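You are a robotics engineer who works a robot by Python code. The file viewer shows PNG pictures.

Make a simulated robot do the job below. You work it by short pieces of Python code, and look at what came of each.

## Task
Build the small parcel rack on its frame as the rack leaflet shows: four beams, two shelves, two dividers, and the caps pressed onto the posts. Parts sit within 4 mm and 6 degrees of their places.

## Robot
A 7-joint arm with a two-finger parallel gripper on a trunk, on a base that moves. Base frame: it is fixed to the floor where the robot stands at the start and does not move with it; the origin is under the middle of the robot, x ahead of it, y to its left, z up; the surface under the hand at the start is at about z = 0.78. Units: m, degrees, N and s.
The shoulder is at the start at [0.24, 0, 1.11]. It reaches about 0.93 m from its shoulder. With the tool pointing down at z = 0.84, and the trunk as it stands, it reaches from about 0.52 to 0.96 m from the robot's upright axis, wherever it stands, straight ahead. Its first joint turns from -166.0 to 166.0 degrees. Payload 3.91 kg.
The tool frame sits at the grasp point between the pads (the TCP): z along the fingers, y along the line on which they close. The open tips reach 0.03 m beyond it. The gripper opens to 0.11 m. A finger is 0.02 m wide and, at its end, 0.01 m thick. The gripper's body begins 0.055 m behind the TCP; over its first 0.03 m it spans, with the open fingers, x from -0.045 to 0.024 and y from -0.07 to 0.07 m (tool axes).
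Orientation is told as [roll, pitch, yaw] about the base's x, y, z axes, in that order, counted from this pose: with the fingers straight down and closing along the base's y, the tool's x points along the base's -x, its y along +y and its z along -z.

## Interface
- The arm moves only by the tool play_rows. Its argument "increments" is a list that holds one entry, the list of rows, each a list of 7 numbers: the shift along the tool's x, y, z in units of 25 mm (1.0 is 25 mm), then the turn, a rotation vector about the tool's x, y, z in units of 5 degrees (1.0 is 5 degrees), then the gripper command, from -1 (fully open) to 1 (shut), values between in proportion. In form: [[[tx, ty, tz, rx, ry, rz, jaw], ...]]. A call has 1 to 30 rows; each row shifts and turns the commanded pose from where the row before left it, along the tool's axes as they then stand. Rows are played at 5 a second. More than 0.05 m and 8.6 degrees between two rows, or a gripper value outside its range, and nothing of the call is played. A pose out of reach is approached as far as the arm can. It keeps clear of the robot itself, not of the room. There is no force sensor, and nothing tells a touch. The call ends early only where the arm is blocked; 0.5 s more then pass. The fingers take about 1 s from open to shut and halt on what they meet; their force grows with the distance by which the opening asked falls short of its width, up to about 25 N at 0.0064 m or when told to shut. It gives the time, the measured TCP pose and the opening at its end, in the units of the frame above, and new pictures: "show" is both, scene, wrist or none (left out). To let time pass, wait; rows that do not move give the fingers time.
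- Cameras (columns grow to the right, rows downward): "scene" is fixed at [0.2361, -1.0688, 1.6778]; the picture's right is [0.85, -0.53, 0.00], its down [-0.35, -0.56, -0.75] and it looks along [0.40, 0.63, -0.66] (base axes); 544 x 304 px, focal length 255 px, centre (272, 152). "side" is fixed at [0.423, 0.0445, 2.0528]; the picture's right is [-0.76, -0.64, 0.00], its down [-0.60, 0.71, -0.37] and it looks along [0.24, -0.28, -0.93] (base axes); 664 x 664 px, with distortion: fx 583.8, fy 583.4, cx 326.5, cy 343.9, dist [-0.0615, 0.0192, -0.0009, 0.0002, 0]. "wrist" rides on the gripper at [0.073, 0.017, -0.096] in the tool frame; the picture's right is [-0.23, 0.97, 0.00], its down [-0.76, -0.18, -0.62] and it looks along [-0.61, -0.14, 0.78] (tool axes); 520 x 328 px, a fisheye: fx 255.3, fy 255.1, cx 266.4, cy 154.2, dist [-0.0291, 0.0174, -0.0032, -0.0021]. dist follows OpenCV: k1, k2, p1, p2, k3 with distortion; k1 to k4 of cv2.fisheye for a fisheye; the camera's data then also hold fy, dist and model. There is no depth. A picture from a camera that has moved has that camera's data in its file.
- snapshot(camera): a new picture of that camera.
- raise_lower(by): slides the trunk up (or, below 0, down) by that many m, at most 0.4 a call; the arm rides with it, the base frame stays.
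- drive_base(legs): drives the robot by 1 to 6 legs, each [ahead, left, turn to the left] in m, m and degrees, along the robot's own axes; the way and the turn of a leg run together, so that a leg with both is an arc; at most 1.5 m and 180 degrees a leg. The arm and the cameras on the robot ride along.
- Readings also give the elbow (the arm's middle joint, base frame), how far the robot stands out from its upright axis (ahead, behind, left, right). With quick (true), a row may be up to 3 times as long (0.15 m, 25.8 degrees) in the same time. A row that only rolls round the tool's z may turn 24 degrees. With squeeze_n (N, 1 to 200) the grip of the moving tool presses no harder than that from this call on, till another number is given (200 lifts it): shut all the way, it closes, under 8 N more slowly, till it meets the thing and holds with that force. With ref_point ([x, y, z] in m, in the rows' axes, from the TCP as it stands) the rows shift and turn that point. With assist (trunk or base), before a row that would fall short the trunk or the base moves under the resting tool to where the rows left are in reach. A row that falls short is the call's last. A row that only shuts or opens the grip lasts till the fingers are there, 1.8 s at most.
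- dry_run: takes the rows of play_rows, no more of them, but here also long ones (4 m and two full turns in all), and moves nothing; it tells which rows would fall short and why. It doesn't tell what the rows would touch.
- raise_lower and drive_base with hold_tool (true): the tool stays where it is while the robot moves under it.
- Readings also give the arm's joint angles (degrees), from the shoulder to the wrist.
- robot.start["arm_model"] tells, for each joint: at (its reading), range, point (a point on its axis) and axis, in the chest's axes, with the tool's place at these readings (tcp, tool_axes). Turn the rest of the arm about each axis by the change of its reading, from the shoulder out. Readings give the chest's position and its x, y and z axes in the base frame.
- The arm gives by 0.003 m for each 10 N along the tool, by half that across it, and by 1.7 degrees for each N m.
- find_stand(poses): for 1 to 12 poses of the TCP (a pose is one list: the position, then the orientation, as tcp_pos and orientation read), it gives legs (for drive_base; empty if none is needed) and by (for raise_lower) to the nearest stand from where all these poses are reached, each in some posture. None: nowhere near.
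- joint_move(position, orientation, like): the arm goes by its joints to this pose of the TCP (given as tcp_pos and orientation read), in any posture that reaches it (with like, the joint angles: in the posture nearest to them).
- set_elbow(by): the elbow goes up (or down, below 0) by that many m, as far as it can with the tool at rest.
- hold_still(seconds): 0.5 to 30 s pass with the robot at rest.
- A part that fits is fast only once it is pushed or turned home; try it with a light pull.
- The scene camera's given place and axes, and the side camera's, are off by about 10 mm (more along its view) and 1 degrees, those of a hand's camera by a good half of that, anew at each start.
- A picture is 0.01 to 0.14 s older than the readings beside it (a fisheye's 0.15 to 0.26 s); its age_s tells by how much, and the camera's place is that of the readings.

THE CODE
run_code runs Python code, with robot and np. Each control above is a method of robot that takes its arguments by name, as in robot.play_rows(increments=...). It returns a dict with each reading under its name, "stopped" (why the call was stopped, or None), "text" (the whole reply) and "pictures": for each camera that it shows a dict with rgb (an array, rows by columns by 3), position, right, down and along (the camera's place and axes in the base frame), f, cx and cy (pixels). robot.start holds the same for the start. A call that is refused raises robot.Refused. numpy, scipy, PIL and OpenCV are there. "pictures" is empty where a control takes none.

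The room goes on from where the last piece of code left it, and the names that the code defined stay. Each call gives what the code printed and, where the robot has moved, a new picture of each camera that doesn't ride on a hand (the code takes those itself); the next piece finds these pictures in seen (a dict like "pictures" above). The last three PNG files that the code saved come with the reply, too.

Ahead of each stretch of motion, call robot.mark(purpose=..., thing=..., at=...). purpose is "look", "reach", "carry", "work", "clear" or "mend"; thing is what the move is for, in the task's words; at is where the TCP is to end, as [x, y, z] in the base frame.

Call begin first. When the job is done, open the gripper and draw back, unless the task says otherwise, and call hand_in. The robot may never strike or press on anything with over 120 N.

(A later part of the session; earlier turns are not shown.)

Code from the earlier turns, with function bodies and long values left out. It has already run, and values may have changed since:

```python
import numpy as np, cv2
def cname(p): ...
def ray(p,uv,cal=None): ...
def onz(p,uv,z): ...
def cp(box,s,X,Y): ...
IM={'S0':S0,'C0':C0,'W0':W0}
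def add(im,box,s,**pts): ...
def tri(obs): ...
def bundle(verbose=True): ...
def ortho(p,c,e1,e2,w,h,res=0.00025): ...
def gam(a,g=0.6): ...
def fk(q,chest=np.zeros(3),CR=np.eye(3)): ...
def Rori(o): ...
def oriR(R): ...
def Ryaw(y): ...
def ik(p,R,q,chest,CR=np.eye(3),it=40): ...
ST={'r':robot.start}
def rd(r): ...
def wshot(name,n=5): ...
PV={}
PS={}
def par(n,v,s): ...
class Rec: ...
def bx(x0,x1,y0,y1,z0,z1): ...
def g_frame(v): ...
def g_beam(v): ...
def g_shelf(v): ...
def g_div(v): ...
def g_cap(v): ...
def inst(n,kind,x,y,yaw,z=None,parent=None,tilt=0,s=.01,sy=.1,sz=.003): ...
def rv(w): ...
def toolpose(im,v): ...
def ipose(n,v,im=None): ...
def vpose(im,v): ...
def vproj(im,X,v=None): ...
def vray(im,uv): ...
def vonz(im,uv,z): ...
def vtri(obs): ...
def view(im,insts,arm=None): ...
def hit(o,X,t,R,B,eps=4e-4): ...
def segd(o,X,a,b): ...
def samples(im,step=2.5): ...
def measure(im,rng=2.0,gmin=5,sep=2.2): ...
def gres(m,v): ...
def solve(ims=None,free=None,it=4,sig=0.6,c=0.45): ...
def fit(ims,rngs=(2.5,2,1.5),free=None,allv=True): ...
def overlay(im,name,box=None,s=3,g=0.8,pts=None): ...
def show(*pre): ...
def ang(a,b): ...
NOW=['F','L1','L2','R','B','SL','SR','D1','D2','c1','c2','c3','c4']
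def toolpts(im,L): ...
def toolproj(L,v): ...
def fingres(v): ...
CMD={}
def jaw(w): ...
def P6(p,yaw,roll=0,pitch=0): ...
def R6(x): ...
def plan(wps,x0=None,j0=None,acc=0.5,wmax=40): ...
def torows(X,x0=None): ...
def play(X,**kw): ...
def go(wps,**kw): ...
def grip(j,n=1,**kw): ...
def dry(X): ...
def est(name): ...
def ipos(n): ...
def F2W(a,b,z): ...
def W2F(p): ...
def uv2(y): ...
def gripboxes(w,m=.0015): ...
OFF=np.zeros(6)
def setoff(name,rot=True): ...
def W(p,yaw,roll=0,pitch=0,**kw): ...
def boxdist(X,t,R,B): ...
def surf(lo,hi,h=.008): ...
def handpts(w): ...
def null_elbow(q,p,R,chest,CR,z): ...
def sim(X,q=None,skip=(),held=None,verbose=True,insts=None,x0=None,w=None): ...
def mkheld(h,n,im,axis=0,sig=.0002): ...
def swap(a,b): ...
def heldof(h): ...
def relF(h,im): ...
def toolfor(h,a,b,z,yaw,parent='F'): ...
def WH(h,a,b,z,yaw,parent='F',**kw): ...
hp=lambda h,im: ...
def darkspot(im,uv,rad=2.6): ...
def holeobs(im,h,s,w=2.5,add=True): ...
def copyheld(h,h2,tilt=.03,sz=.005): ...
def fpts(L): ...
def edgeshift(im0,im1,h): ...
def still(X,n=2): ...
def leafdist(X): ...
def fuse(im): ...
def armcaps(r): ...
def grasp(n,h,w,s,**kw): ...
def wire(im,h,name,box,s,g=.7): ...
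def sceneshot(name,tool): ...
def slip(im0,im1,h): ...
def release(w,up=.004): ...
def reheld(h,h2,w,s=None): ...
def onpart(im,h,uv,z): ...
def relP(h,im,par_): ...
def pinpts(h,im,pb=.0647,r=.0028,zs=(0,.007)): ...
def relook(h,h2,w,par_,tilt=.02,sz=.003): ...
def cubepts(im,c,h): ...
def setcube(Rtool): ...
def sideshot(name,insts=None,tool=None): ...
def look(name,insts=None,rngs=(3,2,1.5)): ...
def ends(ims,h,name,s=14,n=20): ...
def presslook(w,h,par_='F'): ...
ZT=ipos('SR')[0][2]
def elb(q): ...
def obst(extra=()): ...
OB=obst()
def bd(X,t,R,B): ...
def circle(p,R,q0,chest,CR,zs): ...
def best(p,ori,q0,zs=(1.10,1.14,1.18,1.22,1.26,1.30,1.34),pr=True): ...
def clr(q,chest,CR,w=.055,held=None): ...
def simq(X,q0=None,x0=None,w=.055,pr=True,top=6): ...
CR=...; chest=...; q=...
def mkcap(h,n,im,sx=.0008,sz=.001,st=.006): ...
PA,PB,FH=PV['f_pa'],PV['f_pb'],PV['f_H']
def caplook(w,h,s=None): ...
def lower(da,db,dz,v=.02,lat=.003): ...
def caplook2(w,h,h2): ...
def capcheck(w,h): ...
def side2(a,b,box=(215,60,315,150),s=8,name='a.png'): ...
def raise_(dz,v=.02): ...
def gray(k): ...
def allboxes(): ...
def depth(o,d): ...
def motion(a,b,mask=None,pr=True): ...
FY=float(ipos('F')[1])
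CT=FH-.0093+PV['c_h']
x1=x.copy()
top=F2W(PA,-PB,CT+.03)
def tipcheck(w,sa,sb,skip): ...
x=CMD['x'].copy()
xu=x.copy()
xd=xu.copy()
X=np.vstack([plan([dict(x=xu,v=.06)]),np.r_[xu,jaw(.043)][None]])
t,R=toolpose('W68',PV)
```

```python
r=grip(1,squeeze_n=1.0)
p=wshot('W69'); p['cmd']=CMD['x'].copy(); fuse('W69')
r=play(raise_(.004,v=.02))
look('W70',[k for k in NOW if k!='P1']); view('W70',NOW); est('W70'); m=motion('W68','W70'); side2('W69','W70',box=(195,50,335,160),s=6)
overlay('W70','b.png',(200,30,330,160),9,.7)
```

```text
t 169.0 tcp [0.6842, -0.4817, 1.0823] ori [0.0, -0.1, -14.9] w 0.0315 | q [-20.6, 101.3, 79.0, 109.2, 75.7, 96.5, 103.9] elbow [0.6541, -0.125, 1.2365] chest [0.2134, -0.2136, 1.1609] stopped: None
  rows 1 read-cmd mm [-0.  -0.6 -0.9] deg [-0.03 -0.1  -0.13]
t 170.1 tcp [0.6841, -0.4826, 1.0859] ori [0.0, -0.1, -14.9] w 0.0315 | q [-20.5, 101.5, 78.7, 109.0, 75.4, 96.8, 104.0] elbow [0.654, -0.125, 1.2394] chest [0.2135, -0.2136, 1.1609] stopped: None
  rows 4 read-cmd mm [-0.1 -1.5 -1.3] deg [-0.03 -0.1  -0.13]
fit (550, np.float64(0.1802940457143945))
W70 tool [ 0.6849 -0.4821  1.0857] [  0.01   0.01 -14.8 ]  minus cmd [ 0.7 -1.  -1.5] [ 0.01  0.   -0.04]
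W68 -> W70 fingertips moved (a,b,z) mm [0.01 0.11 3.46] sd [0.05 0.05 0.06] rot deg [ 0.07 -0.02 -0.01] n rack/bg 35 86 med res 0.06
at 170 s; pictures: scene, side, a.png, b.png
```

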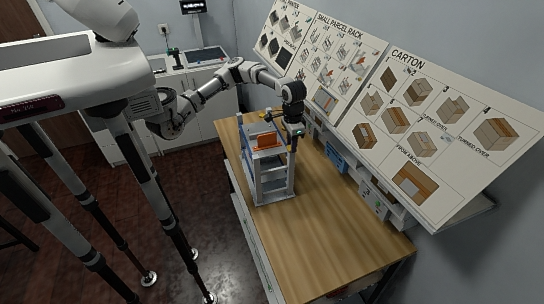

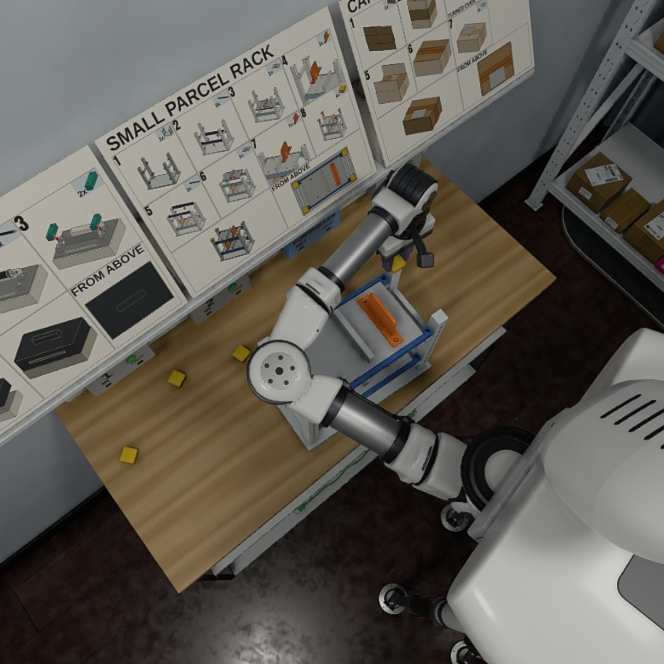

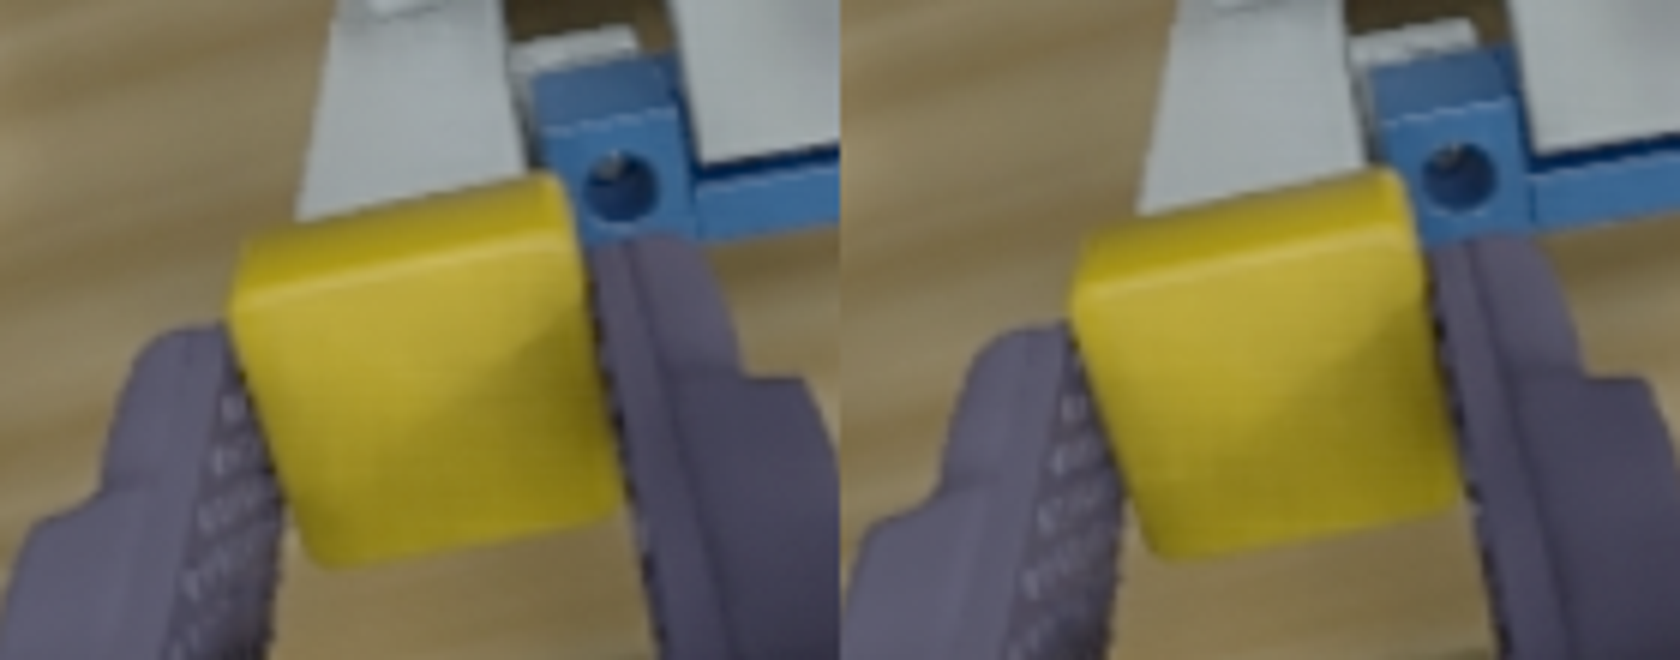

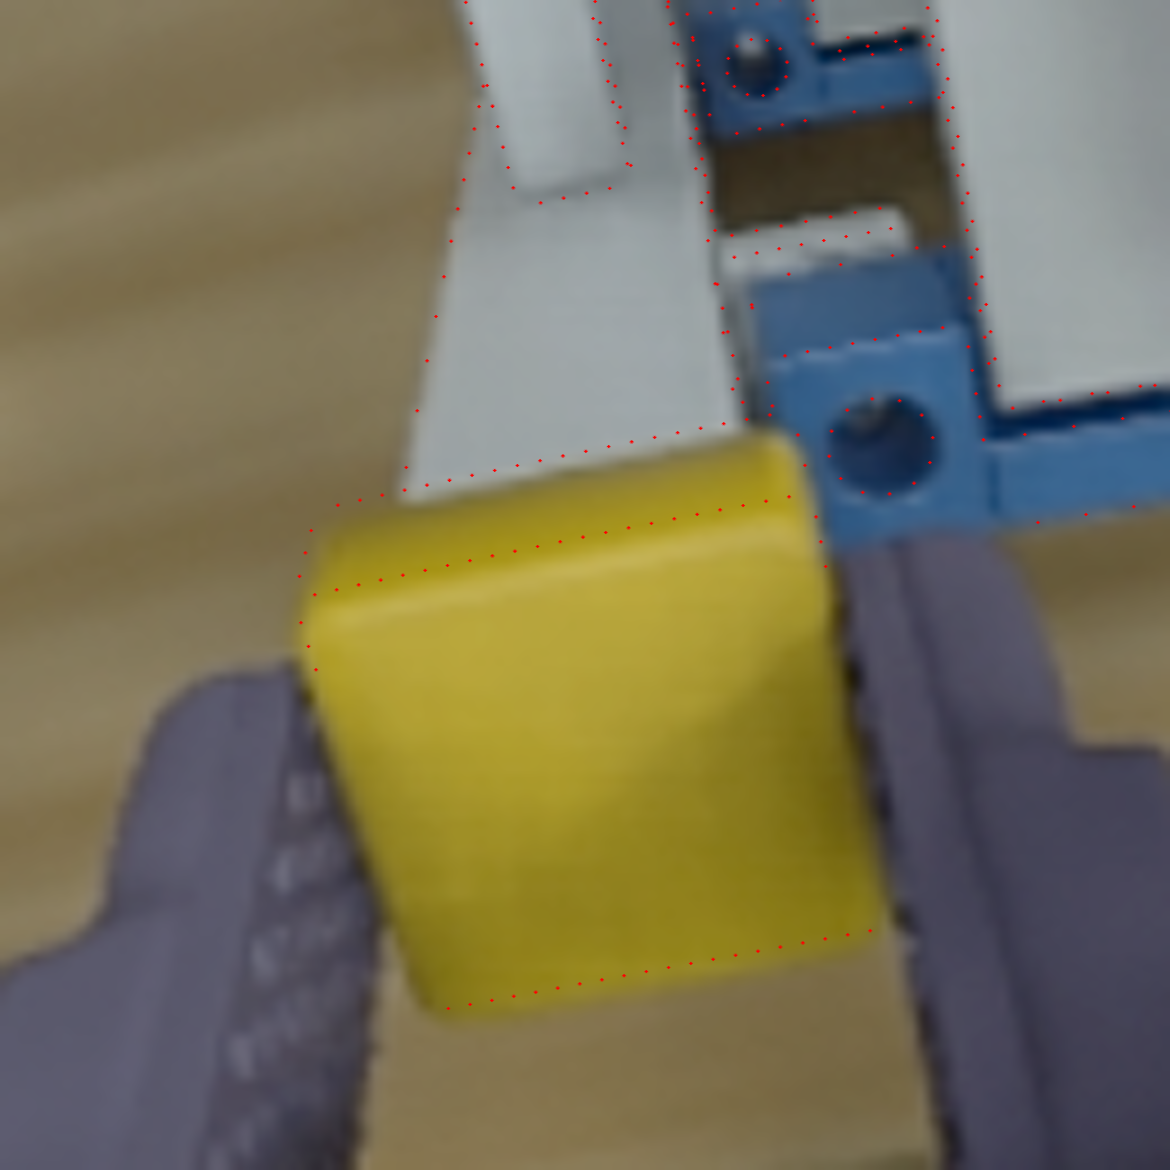

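```python
def yel(k):
    a=IM[k]['rgb'].astype(np.float32); return (a[...,0]+a[...,1])/2-a[...,2]
def prof(k,c0,c1,r0,r1,slope=-.19):
    from scipy.ndimage import map_coordinates
    Y=yel(k); rr=np.arange(r0,r1,.1); cs=np.arange(c0,c1)
    P=np.mean([map_coordinates(Y,[rr+slope*(c-c0),np.full_like(rr,c)],order=3) for c in cs],0); g=np.abs(np.gradient(P)); w=np.maximum(g-.5*g.max(),0); return (rr*w).sum()/w.sum()
for k in ['W68','W69','W70']:
    print(k,'near bottom edge row %.2f'%prof(k,250,275,80,91),'far top edge row %.2f'%prof(k,255,285,137,150))
t,R=ipose('P1',PV)
for w in ['W68','W70']:
    for dz in (0,.001,.002,.0035):
        pts=np.array([t+R@[-.0155,0,dz],t+R@[.0155,0,.0135+dz]]); print(w,dz,vproj(w,pts).round(2).tolist())
```

```text
W68 near bottom edge row 85.96 far top edge row 144.23
W69 near bottom edge row 85.62 far top edge row 143.79
W70 near bottom edge row 84.78 far top edge row 142.55
W68 0 [[261.06, 83.54], [273.16, 141.31]]
W68 0.001 [[261.05, 84.22], [273.21, 142.33]]
W68 0.002 [[261.03, 84.92], [273.27, 143.35]]
W68 0.0035 [[261.01, 85.97], [273.35, 144.92]]
W70 0 [[260.8, 80.5], [272.53, 137.09]]
W70 0.001 [[260.78, 81.14], [272.58, 138.06]]
W70 0.002 [[260.76, 81.8], [272.62, 139.05]]
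W70 0.0035 [[260.73, 82.79], [272.7, 140.54]]
at 170 s; pictures: none, as the robot has not moved
```

```python
r=play(raise_(.0025,v=.02))
look('W71',[k for k in NOW if k!='P1']); view('W71',NOW); est('W71'); m=motion('W70','W71')
for k in ['W69','W70','W71']:
    print(k,'near bottom edge row %.2f'%prof(k,250,275,79,91),'far top edge row %.2f'%prof(k,255,285,136,150))
for k in ['W61','W62','W63','W64','W65']:
    print(k,'near bottom edge row %.2f'%prof(k,250,275,83,96),'far top edge row %.2f'%prof(k,255,285,130,146))
side2('W70','W71',box=(195,50,335,160),s=6)
```

```text
t 170.8 tcp [0.6846, -0.4825, 1.088] ori [0.0, 0.1, -14.9] w 0.0315 | q [-20.4, 101.6, 78.6, 108.6, 75.2, 96.9, 104.2] elbow [0.6534, -0.1242, 1.24] chest [0.2134, -0.2136, 1.1609] stopped: None
  rows 3 read-cmd mm [ 0.4 -1.4 -1.7] deg [ 0.03  0.1  -0.13]
fit (573, np.float64(0.18061150092498204))
W71 tool [ 0.6853 -0.4823  1.0867] [  0.05   0.07 -14.83]  minus cmd [ 1.1 -1.2 -3. ] [ 0.06  0.05 -0.06]
W70 -> W71 fingertips moved (a,b,z) mm [ 0.39 -0.11  0.81] sd [0.04 0.04 0.05] rot deg [ 0.06  0.   -0.01] n rack/bg 33 86 med res 0.04
W69 near bottom edge row 85.62 far top edge row 143.79
W70 near bottom edge row 84.78 far top edge row 142.55
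W71 near bottom edge row 84.80 far top edge row 142.57
W61 near bottom edge row 88.46 far top edge row 139.05
W62 near bottom edge row 89.57 far top edge row 139.88
W63 near bottom edge row 88.71 far top edge row 139.18
W64 near bottom edge row 87.91 far top edge row 138.61
W65 near bottom edge row 86.06 far top edge row 136.53
at 171 s; pictures: scene, side, a.png
```

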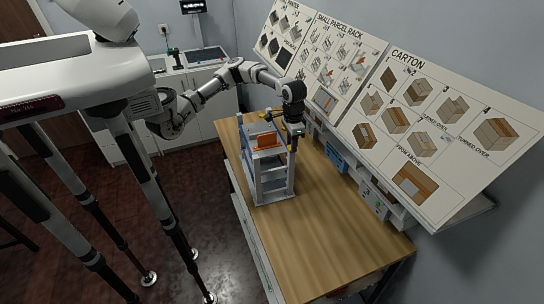

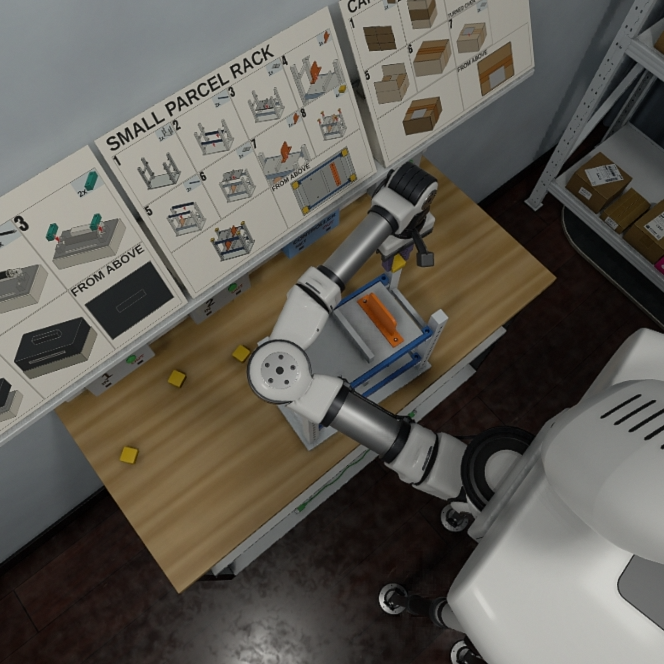

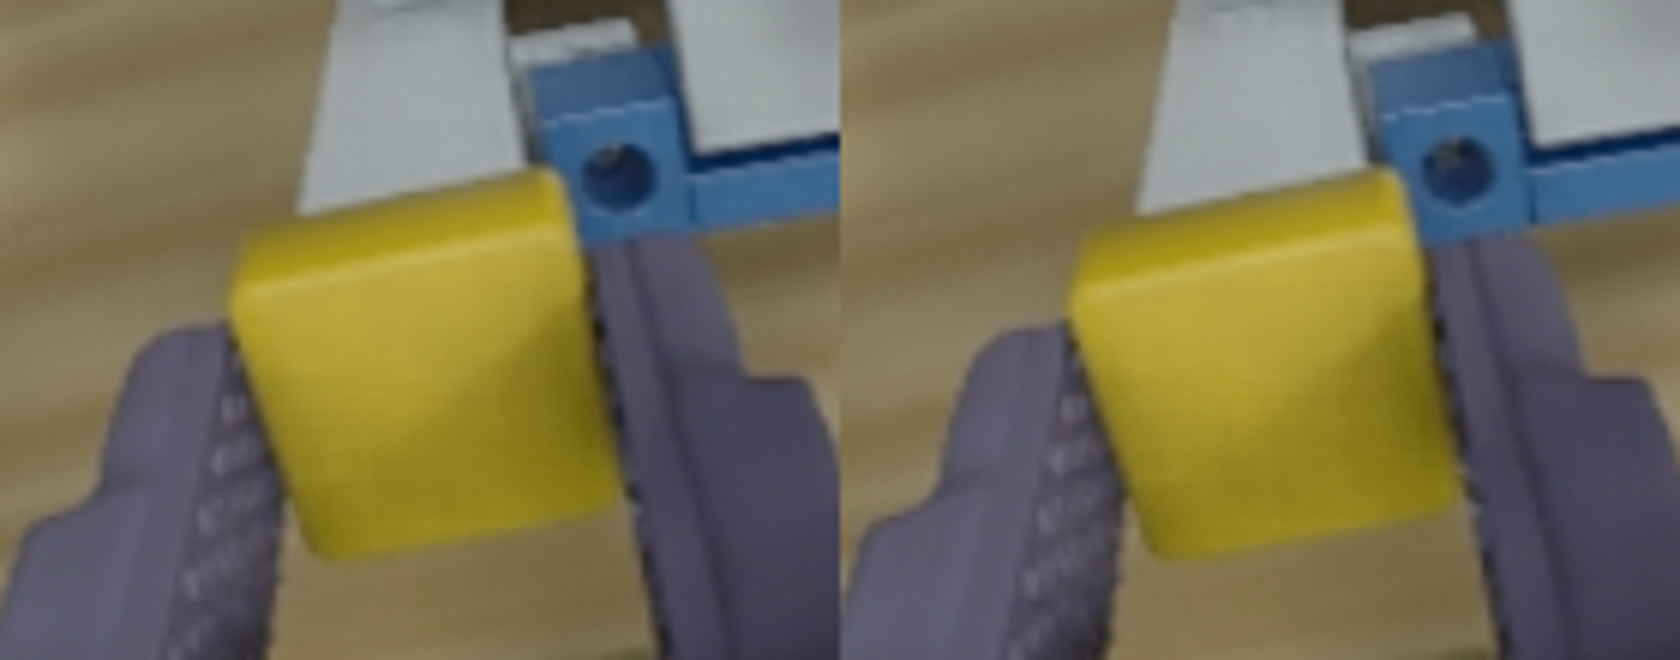

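```python
robot.mark(purpose='mend',thing='cap',at=[float(v) for v in top])
x=CMD['x'].copy(); xs=x.copy(); xs[2]-=.004
xu=xs.copy(); xu[2]=top[2]+.0016+.006+.002
X1=np.vstack([plan([dict(x=xs,v=.02)]),np.r_[xs,jaw(.04)][None]])
r=play(X1,squeeze_n=200)
xp=xu.copy(); xp[2]=top[2]+.0016+.002-.016
X2=np.vstack([plan([dict(x=xu,v=.05)]),np.r_[xu,1][None]]); X3=still(plan([dict(x=xp,v=.03)],x0=xu,j0=1),3)
print(np.vstack([X2,X3]).round(4))
r=play(np.vstack([X2,X3]))
tipcheck('W72',1,-1,'P1'); m=motion('W67','W72'); overlay('W72','a.png',(200,30,330,160),9,.7)
```

```text
t 171.9 tcp [0.6852, -0.4821, 1.0836] ori [0.0, 0.1, -14.9] w 0.0406 | q [-20.5, 101.3, 78.9, 108.9, 75.6, 96.6, 104.1] elbow [0.6551, -0.1231, 1.24] chest [0.2134, -0.2136, 1.1609] stopped: None
  rows 3 read-cmd mm [ 1.  -1.  -2.1] deg [ 0.03  0.1  -0.13]
[[  0.6842  -0.4811   1.0915   0.       0.     -14.7679   0.2727]
 [  0.6842  -0.4811   1.0972   0.       0.     -14.7679   0.2727]
 [  0.6842  -0.4811   1.0972   0.       0.     -14.7679   1.    ]
 [  0.6842  -0.4811   1.0922   0.       0.     -14.7679   1.    ]
 [  0.6842  -0.4811   1.0862   0.       0.     -14.7679   1.    ]
 [  0.6842  -0.4811   1.0803   0.       0.     -14.7679   1.    ]
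 [  0.6842  -0.4811   1.0752   0.       0.     -14.7679   1.    ]
 [  0.6842  -0.4811   1.0752   0.       0.     -14.7679   1.    ]
 [  0.6842  -0.4811   1.0752   0.       0.     -14.7679   1.    ]
 [  0.6842  -0.4811   1.0752   0.       0.     -14.7679   1.    ]]
t 175.0 tcp [0.6846, -0.4817, 1.091] ori [-0.2, -0.4, -14.7] w 0.0 | q [-20.4, 101.6, 78.5, 108.7, 75.6, 96.7, 104.1] elbow [0.6507, -0.1278, 1.2395] chest [0.2116, -0.2107, 1.1614] stopped: None
  rows 10 read-cmd mm [ 0.4 -0.6 15.8] deg [-0.3  -0.34  0.07]
fit (572, np.float64(0.16413025327981556))
W72 tool [ 0.6848 -0.4825  1.0893] [ -0.15  -0.39 -14.81]  minus cmd [ 0.6 -1.4 14.1] [-0.25 -0.34 -0.05]
tips off nominal cap top mm [ 0.29 -0.67  1.65]
W67 -> W72 fingertips moved (a,b,z) mm [-0.54 -0.71 -0.28] sd [0.04 0.04 0.05] rot deg [ 0.13  0.04 -0.01] n rack/bg 36 90 med res 0.04
at 175 s; pictures: scene, side, a.png
```

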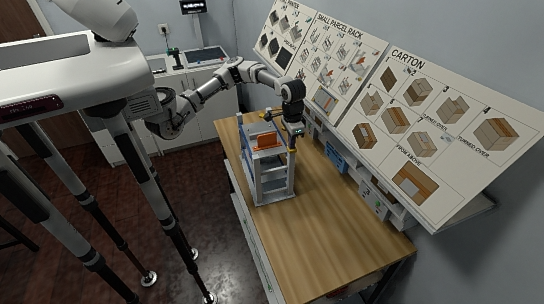

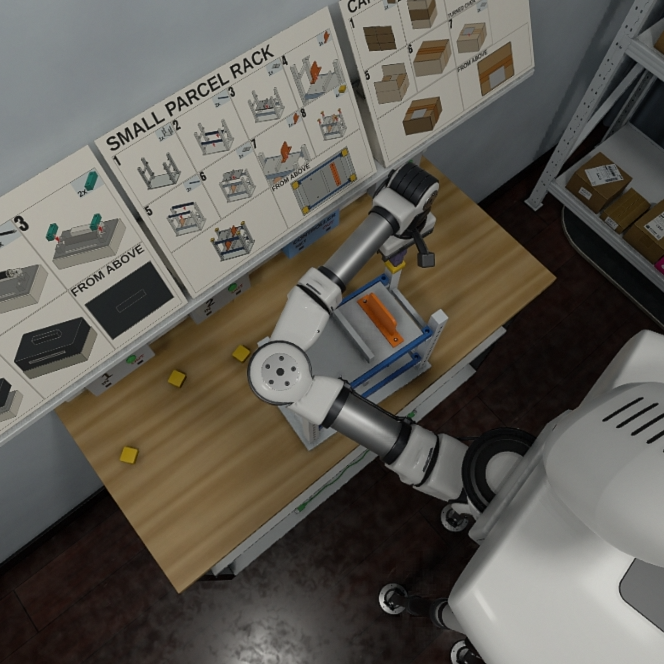

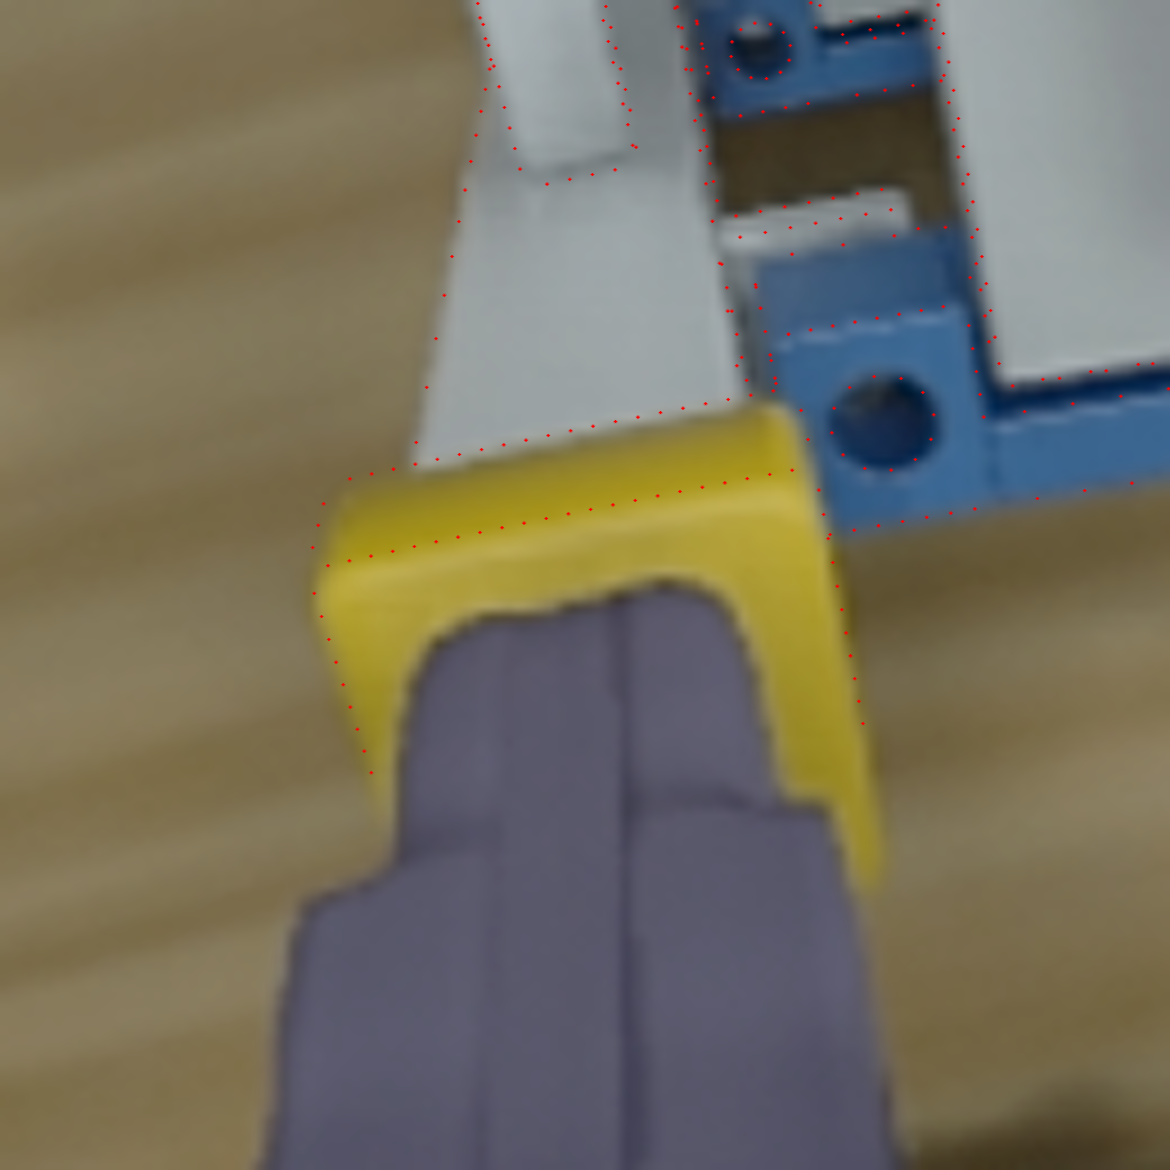

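```python
def gpose(n,yaw,pit,h=.0025):
    pc,yc=ipos(n); yc=float(yc); yc=yaw+((yc-yaw+45)%90-45); R=Rori([0,pit,yc])
    # the pad patch is centred on the cap; the lowest tip corner is h above the bench
    tipz=h+.0067*abs(np.sin(np.radians(pit))); d=(.008-tipz)/abs(R[2,2]); return pc+np.array([0,0,.008])-R[:,2]*(.03-d),yc
def chk(X):
    rows=np.array(torows(X)); print('rows',len(X),'max step %.3f m %.1f deg'%(np.linalg.norm(rows[:,:3],axis=1).max()*.025,np.linalg.norm(rows[:,3:6],axis=1).max()*5))
def refresh():
    global q,chest,CR,OB
    r=ST['r']; q=np.array(r['joint angles'],float); chest=np.array(r['chest position']); CR=np.array(r['chest axes']).T
    OB=obst([n for n in NOW if n.startswith('P')])
refresh()
OFF[:]=[.0003,0,-.0015,0,0,0]
pg,yc=gpose('c3',95,15); print(pg,yc)
x=CMD['x'].copy(); up=np.r_[x[:2],ZT+.36]
wps=[W(up,x[5],v=.15,r=.025),W(F2W(.04,.05,.36),40,pitch=4,v=.24,r=.05),W(F2W(.03,.27,.345),80,pitch=12,v=.24,r=.06,j=jaw(.05)),W(F2W(.05,.30,.075),yc,pitch=15,v=.24,r=.04),W(F2W(.16,.235,.065),yc,pitch=15,v=.2,r=.03),W(pg+[0,0,.03],yc,pitch=15,v=.15)]
X=still(plan(wps)); chk(X); print(X.round(3)); Q=simq(X[2:],x0=X[1,:6],w=.05,top=8)
XE=plan([W(pg,yc,pitch=15,v=.06)],x0=X[-1,:6],j0=X[-1,6]); simq(XE,q0=Q[-1],x0=X[-1,:6],w=.05)
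```

```text
[ 0.8779 -0.1938  0.8128] 95.10124387728536
rows 28 max step 0.047 m 7.8 deg
[[  0.684  -0.481   1.085   0.      0.    -14.768   1.   ]
 [  0.684  -0.481   1.111   0.      0.    -14.768   1.   ]
 [  0.685  -0.47    1.14    0.      0.226 -11.676   1.   ]
 [  0.689  -0.441   1.141   0.      0.795  -3.888   1.   ]
 [  0.692  -0.413   1.141   0.      1.363   3.901   1.   ]
 [  0.695  -0.384   1.141   0.      1.932  11.689   1.   ]
 [  0.698  -0.356   1.141   0.      2.501  19.478   1.   ]
 [  0.702  -0.328   1.141   0.      3.07   27.266   1.   ]
 [  0.705  -0.298   1.141   0.      3.713  35.049   0.987]
 [  0.711  -0.264   1.14    0.      4.706  42.794   0.91 ]
 [  0.719  -0.225   1.137   0.      6.089  50.443   0.763]
 [  0.728  -0.184   1.134   0.      7.62   58.101   0.589]
 [  0.737  -0.143   1.131   0.      9.152  65.759   0.415]
 [  0.746  -0.102   1.126   0.     10.682  73.411   0.244]
 [  0.756  -0.069   1.098   0.     12.103  80.525   0.115]
 [  0.761  -0.059   1.053   0.     12.811  84.083   0.091]
 [  0.766  -0.055   1.007   0.     13.327  86.68    0.091]
 [  0.771  -0.051   0.96    0.     13.843  89.278   0.091]
 [  0.775  -0.047   0.914   0.     14.359  91.875   0.091]
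 [  0.784  -0.048   0.87    0.     14.843  94.313   0.091]
 [  0.81   -0.072   0.853   0.     15.     95.101   0.091]
 [  0.838  -0.1     0.85    0.     15.     95.101   0.091]
 [  0.862  -0.128   0.847   0.     15.     95.101   0.091]
 [  0.873  -0.158   0.845   0.     15.     95.101   0.091]
 [  0.877  -0.184   0.845   0.     15.     95.101   0.091]
 [  0.878  -0.194   0.844   0.     15.     95.101   0.091]
 [  0.878  -0.194   0.844   0.     15.     95.101   0.091]
 [  0.878  -0.194   0.844   0.     15.     95.101   0.091]]
n 26 q end [-51  77  94  85  91  75  52] elbow z 1.080 [('fing-rack', 31, 2), ('cam-rack', 32, 19), ('body-rack', 39, 21), ('fore-rack', 44, 23), ('wrist-leaf', 45, 21), ('wrist-rack', 48, 23), ('fore-leaf', 48, 22), ('body-leaf', 52, 13)]
n 4 q end [-51  75  96  83  92  73  53] elbow z 1.066 [('body-rack', 40, 3), ('fore-rack', 43, 3), ('wrist-rack', 48, 0), ('fing-rack', 51, 3), ('wrist-leaf', 52, 0), ('fore-leaf', 54, 0)]
at 175 s; pictures: none, as the robot has not moved
```

```python
robot.mark(purpose='reach',thing='cap',at=[float(v) for v in pg])
r=play(X); refresh()
look('W73'); sideshot('S41',tool='W73'); fit(['W73','S41'],(2.5,2,1.5)); est('W73'); show('c3.','P1.','UD.','F.')
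overlay('W73','a.png'); overlay('S41','b.png',(200,220,480,480),4)
print({k:int(v*1000) for k,v in sorted(clr(q,chest,CR,.05).items(),key=lambda kv:kv[1])[:5]})
print(gpose('c3',95,15))
```

```text
t 180.7 tcp [0.877, -0.1953, 0.8428] ori [0.2, 14.9, 95.0] w 0.0495 | q [-51.1, 80.0, 97.0, 85.5, 87.7, 72.9, 51.6] elbow [0.5637, 0.0363, 1.0963] chest [0.2146, -0.2132, 1.1605] stopped: None
  rows 28 read-cmd mm [-0.6 -1.5 -1.5] deg [ 0.08  0.2  -0.15]
fit (225, np.float64(0.3629451769658461))
fit (59788, np.float64(0.1413047142167118))
W73 tool [ 0.8758 -0.1942  0.842 ] [ 0.18 14.86 95.07]  minus cmd [-1.8 -0.4 -2.4] [ 0.13  0.19 -0.08]
c3.x=878.65(0.18) c3.y=-200.58(0.16) c3.yaw=-175.26(0.38)
P1.x=70.21(0.15) P1.y=-149.96(0.11) P1.yaw=-0.11(0.25) P1.z=265.29(0.18) P1.rx=-0.14(0.36) P1.ry=0.01(0.27)
UD.x=-0.85(0.08) UD.y=-65.06(0.10) UD.yaw=-0.24(0.10) UD.z=5.17(0.13) UD.rx=0.08(0.08) UD.ry=-0.18(0.09)
F.x=655.85(0.12) F.y=-319.05(0.11) F.yaw=-14.92(0.02)
{'body-rack': 40, 'fore-rack': 43, 'wrist-leaf': 47, 'wrist-rack': 47, 'fore-leaf': 48}
(array([ 0.8781, -0.1938,  0.8131]), 94.74432264937184)
at 181 s; pictures: scene, side, a.png, b.png
```

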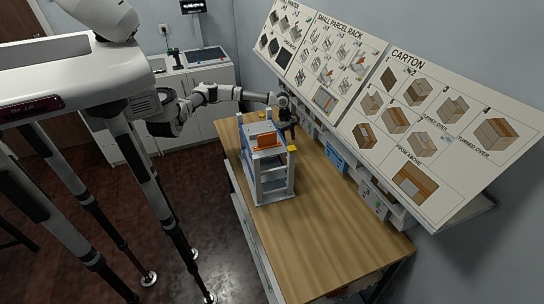

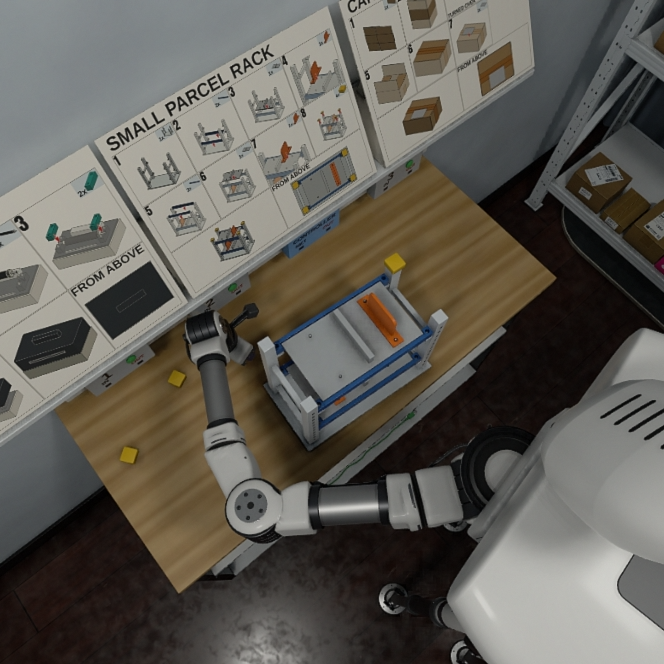

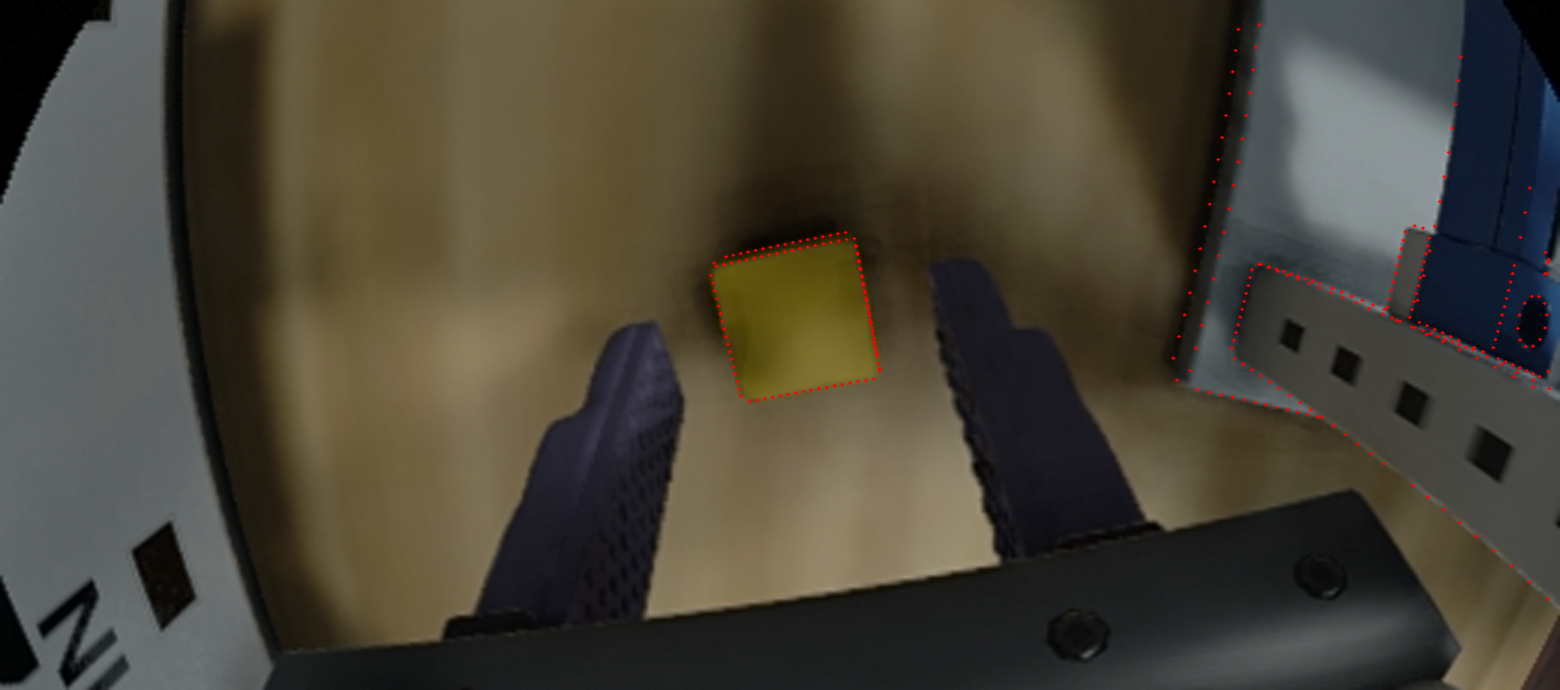

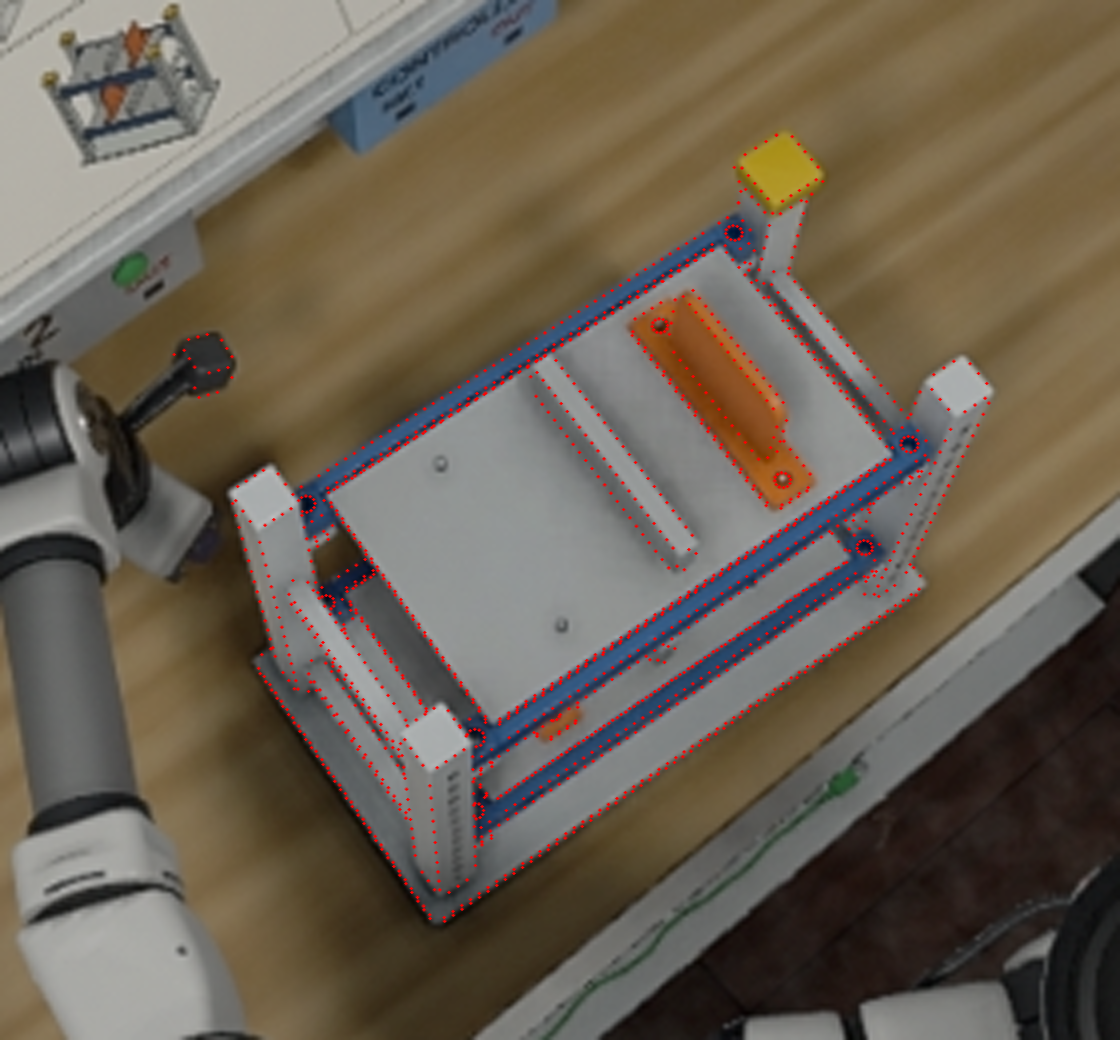

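```python
pg,yc=gpose('c3',95,15); t,R=toolpose('W73',PV)
x=CMD['x'].copy(); x[:2]+=(pg-t)[:2]*.85; x[2]+=pg[2]-t[2]+.0003; x[5]+=yc-95.07
r=play(still(plan([dict(x=x,v=.06)])))
look('W74'); est('W74'); overlay('W74','a.png'); print(pg)
```

```text
t 181.8 tcp [0.8802, -0.1958, 0.8136] ori [0.2, 14.9, 94.9] w 0.0495 | q [-50.2, 77.9, 98.6, 82.9, 89.0, 71.0, 53.1] elbow [0.5677, 0.035, 1.0792] chest [0.2146, -0.2132, 1.1605] stopped: None
  rows 5 read-cmd mm [ 0.6 -2.3 -2.2] deg [0.08 0.2  0.07]
fit (202, np.float64(0.22329605712367523))
W74 tool [ 0.8787 -0.1947  0.8147] [ 0.19 14.94 94.94]  minus cmd [-0.9 -1.1 -1.1] [0.05 0.19 0.11]
[ 0.8781 -0.1938  0.8131]
at 182 s; pictures: scene, side, a.png
```

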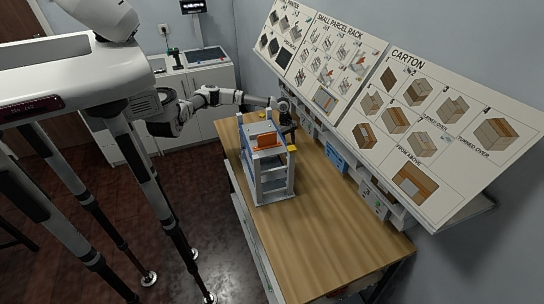

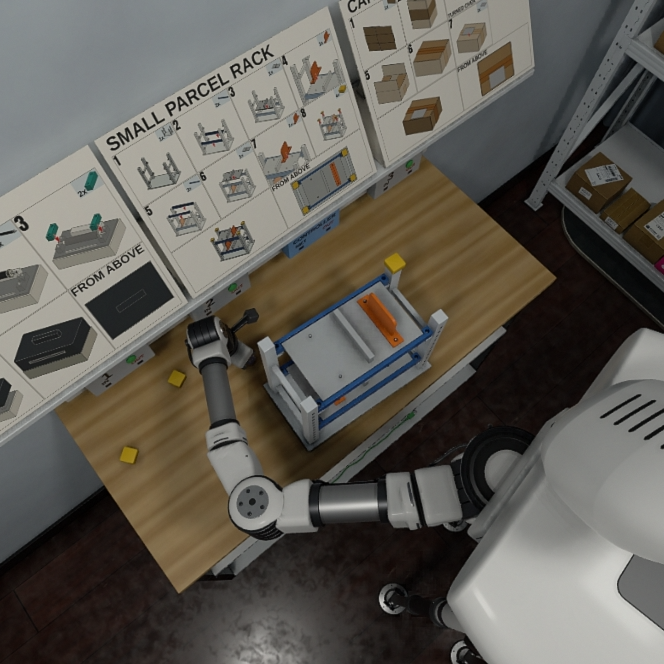

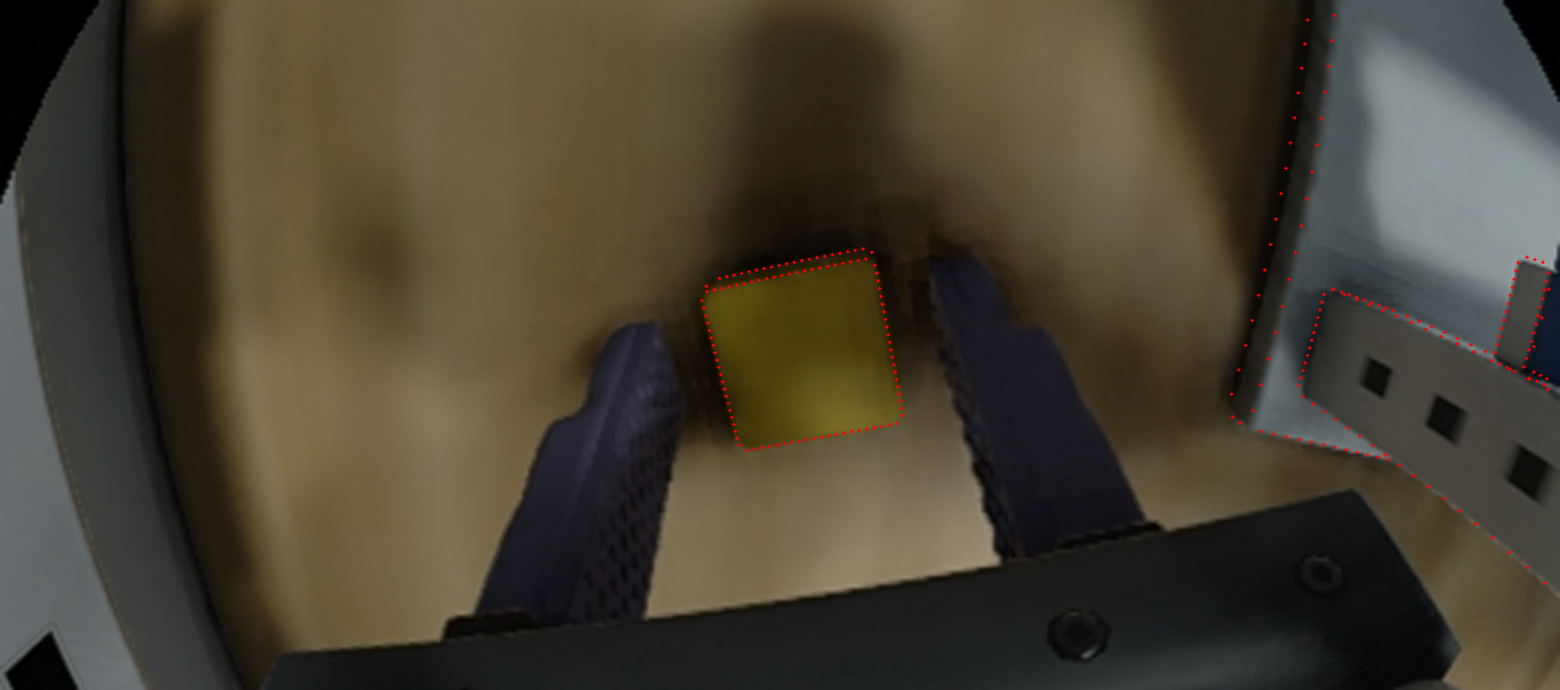

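```python
def graspcap(n,h,w):
    r=grip(1); look(w,[k for k in NOW if k!=n]); mkcap(h,n,w); swap(n,h); view(w,NOW)
    fit([w],(2,1.5),free=lambda k:k.startswith((w+'.',h+'.')),allv=False); show(h+'.'); est(w); overlay(w,'a.png',(200,50,330,170),8,.6); refresh(); return r
r=graspcap('c3','K2','W75')
OFF[:]=[.0007,-.0005,-.0015,0,0,0]
x=CMD['x'].copy(); x1=x.copy(); x1[2]+=.025
tgt=toolfor('K2',-PA,-PB,FH+.006,90)-OFF; print(tgt)
hi=toolfor('K2',-PA,-PB,FH+.055,90)-OFF
pit=x[4]
wps=[dict(x=x1,v=.1,r=.015),W(F2W(.16,.24,.068),x[5],pitch=pit,v=.18,r=.03),W(F2W(.04,.295,.085),x[5],pitch=pit,v=.22,r=.04),W(F2W(-.01,.26,.355),88,pitch=pit,v=.24,r=.06),dict(x=hi,v=.24,r=.025),dict(x=tgt,v=.08)]
XC=still(plan(wps)); chk(XC); print(XC.round(3)); Q=simq(XC,w=.031,top=8); o=sim(XC,held=heldof('K2'))
```

```text
t 182.8 tcp [0.8803, -0.1958, 0.8139] ori [0.1, 14.9, 94.9] w 0.0313 | q [-50.2, 77.9, 98.6, 83.0, 89.0, 71.0, 53.1] elbow [0.5678, 0.0305, 1.0811] chest [0.2146, -0.2132, 1.1605] stopped: None
  rows 1 read-cmd mm [ 0.7 -2.3 -1.9] deg [0.09 0.1  0.1 ]
fit (113, np.float64(0.4271230902784674))
cap was off the closing line by 1.8 mm
fit (175, np.float64(0.32436887041990237))
K2.x=2.96(0.31) K2.y=0.08(0.23) K2.yaw=-0.14(0.31) K2.z=-34.93(0.61) K2.rx=0.02(0.23) K2.ry=-14.99(0.32)
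W75 tool [ 0.88   -0.1947  0.8148] [ 0.11 14.94 94.9 ]  minus cmd [ 0.4 -1.1 -1. ] [0.05 0.11 0.1 ]
[ 0.5506 -0.4394  1.0957  0.0202 14.9923 75.2229]
rows 25 max step 0.048 m 1.6 deg
[[ 0.88  -0.194  0.826  0.    15.    94.776  1.   ]
 [ 0.878 -0.178  0.843  0.    15.    94.776  1.   ]
 [ 0.872 -0.142  0.848  0.    15.    94.776  1.   ]
 [ 0.849 -0.109  0.853  0.    15.    94.776  1.   ]
 [ 0.816 -0.082  0.859  0.    15.    94.776  1.   ]
 [ 0.782 -0.055  0.869  0.    15.    94.662  1.   ]
 [ 0.761 -0.047  0.908  0.    15.    93.744  1.   ]
 [ 0.751 -0.051  0.954  0.    15.    92.572  1.   ]
 [ 0.741 -0.054  1.001  0.    15.    91.399  1.   ]
 [ 0.731 -0.058  1.048  0.    15.    90.227  1.   ]
 [ 0.721 -0.063  1.094  0.    15.    89.019  1.   ]
 [ 0.704 -0.087  1.13   0.001 15.    87.384  1.   ]
 [ 0.684 -0.13   1.138  0.004 14.999 85.777  1.   ]
 [ 0.665 -0.174  1.139  0.006 14.998 84.277  1.   ]
 [ 0.646 -0.218  1.14   0.008 14.997 82.778  1.   ]
 [ 0.627 -0.262  1.141  0.011 14.996 81.279  1.   ]
 [ 0.608 -0.306  1.142  0.013 14.995 79.779  1.   ]
 [ 0.589 -0.35   1.143  0.015 14.994 78.28   1.   ]
 [ 0.57  -0.394  1.144  0.018 14.993 76.781  1.   ]
 [ 0.554 -0.431  1.141  0.02  14.993 75.508  1.   ]
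 [ 0.551 -0.439  1.121  0.02  14.992 75.224  1.   ]
 [ 0.551 -0.439  1.105  0.02  14.992 75.223  1.   ]
 [ 0.551 -0.439  1.096  0.02  14.992 75.223  1.   ]
 [ 0.551 -0.439  1.096  0.02  14.992 75.223  1.   ]
 [ 0.551 -0.439  1.096  0.02  14.992 75.223  1.   ]]
n 25 q end [-39 109  72 136  62  73   5] elbow z 1.290 [('fing-rack', 9, 22), ('cam-rack', 26, 4), ('body-rack', 42, 1), ('wrist-leaf', 43, 2), ('fore-rack', 45, 0), ('fore-leaf', 46, 2), ('wrist-rack', 50, 0), ('body-leaf', 58, 0)]
sim rows 25 ik err 0.0000 q end [-39.45 109.38  71.84 136.48  62.46  72.88   4.96   1.29] min [-82.5  78.7  63.9  83.9  51.1  71.6   5.    1.1] max [-39.4 110.5  98.  136.5  88.5  94.   62.    1.3]
  near: held-F 6@22, fing-F 9@22, cam-F 26@4, held-UD 28@17, fing-UD 31@18
at 183 s; pictures: scene, side, a.png
```

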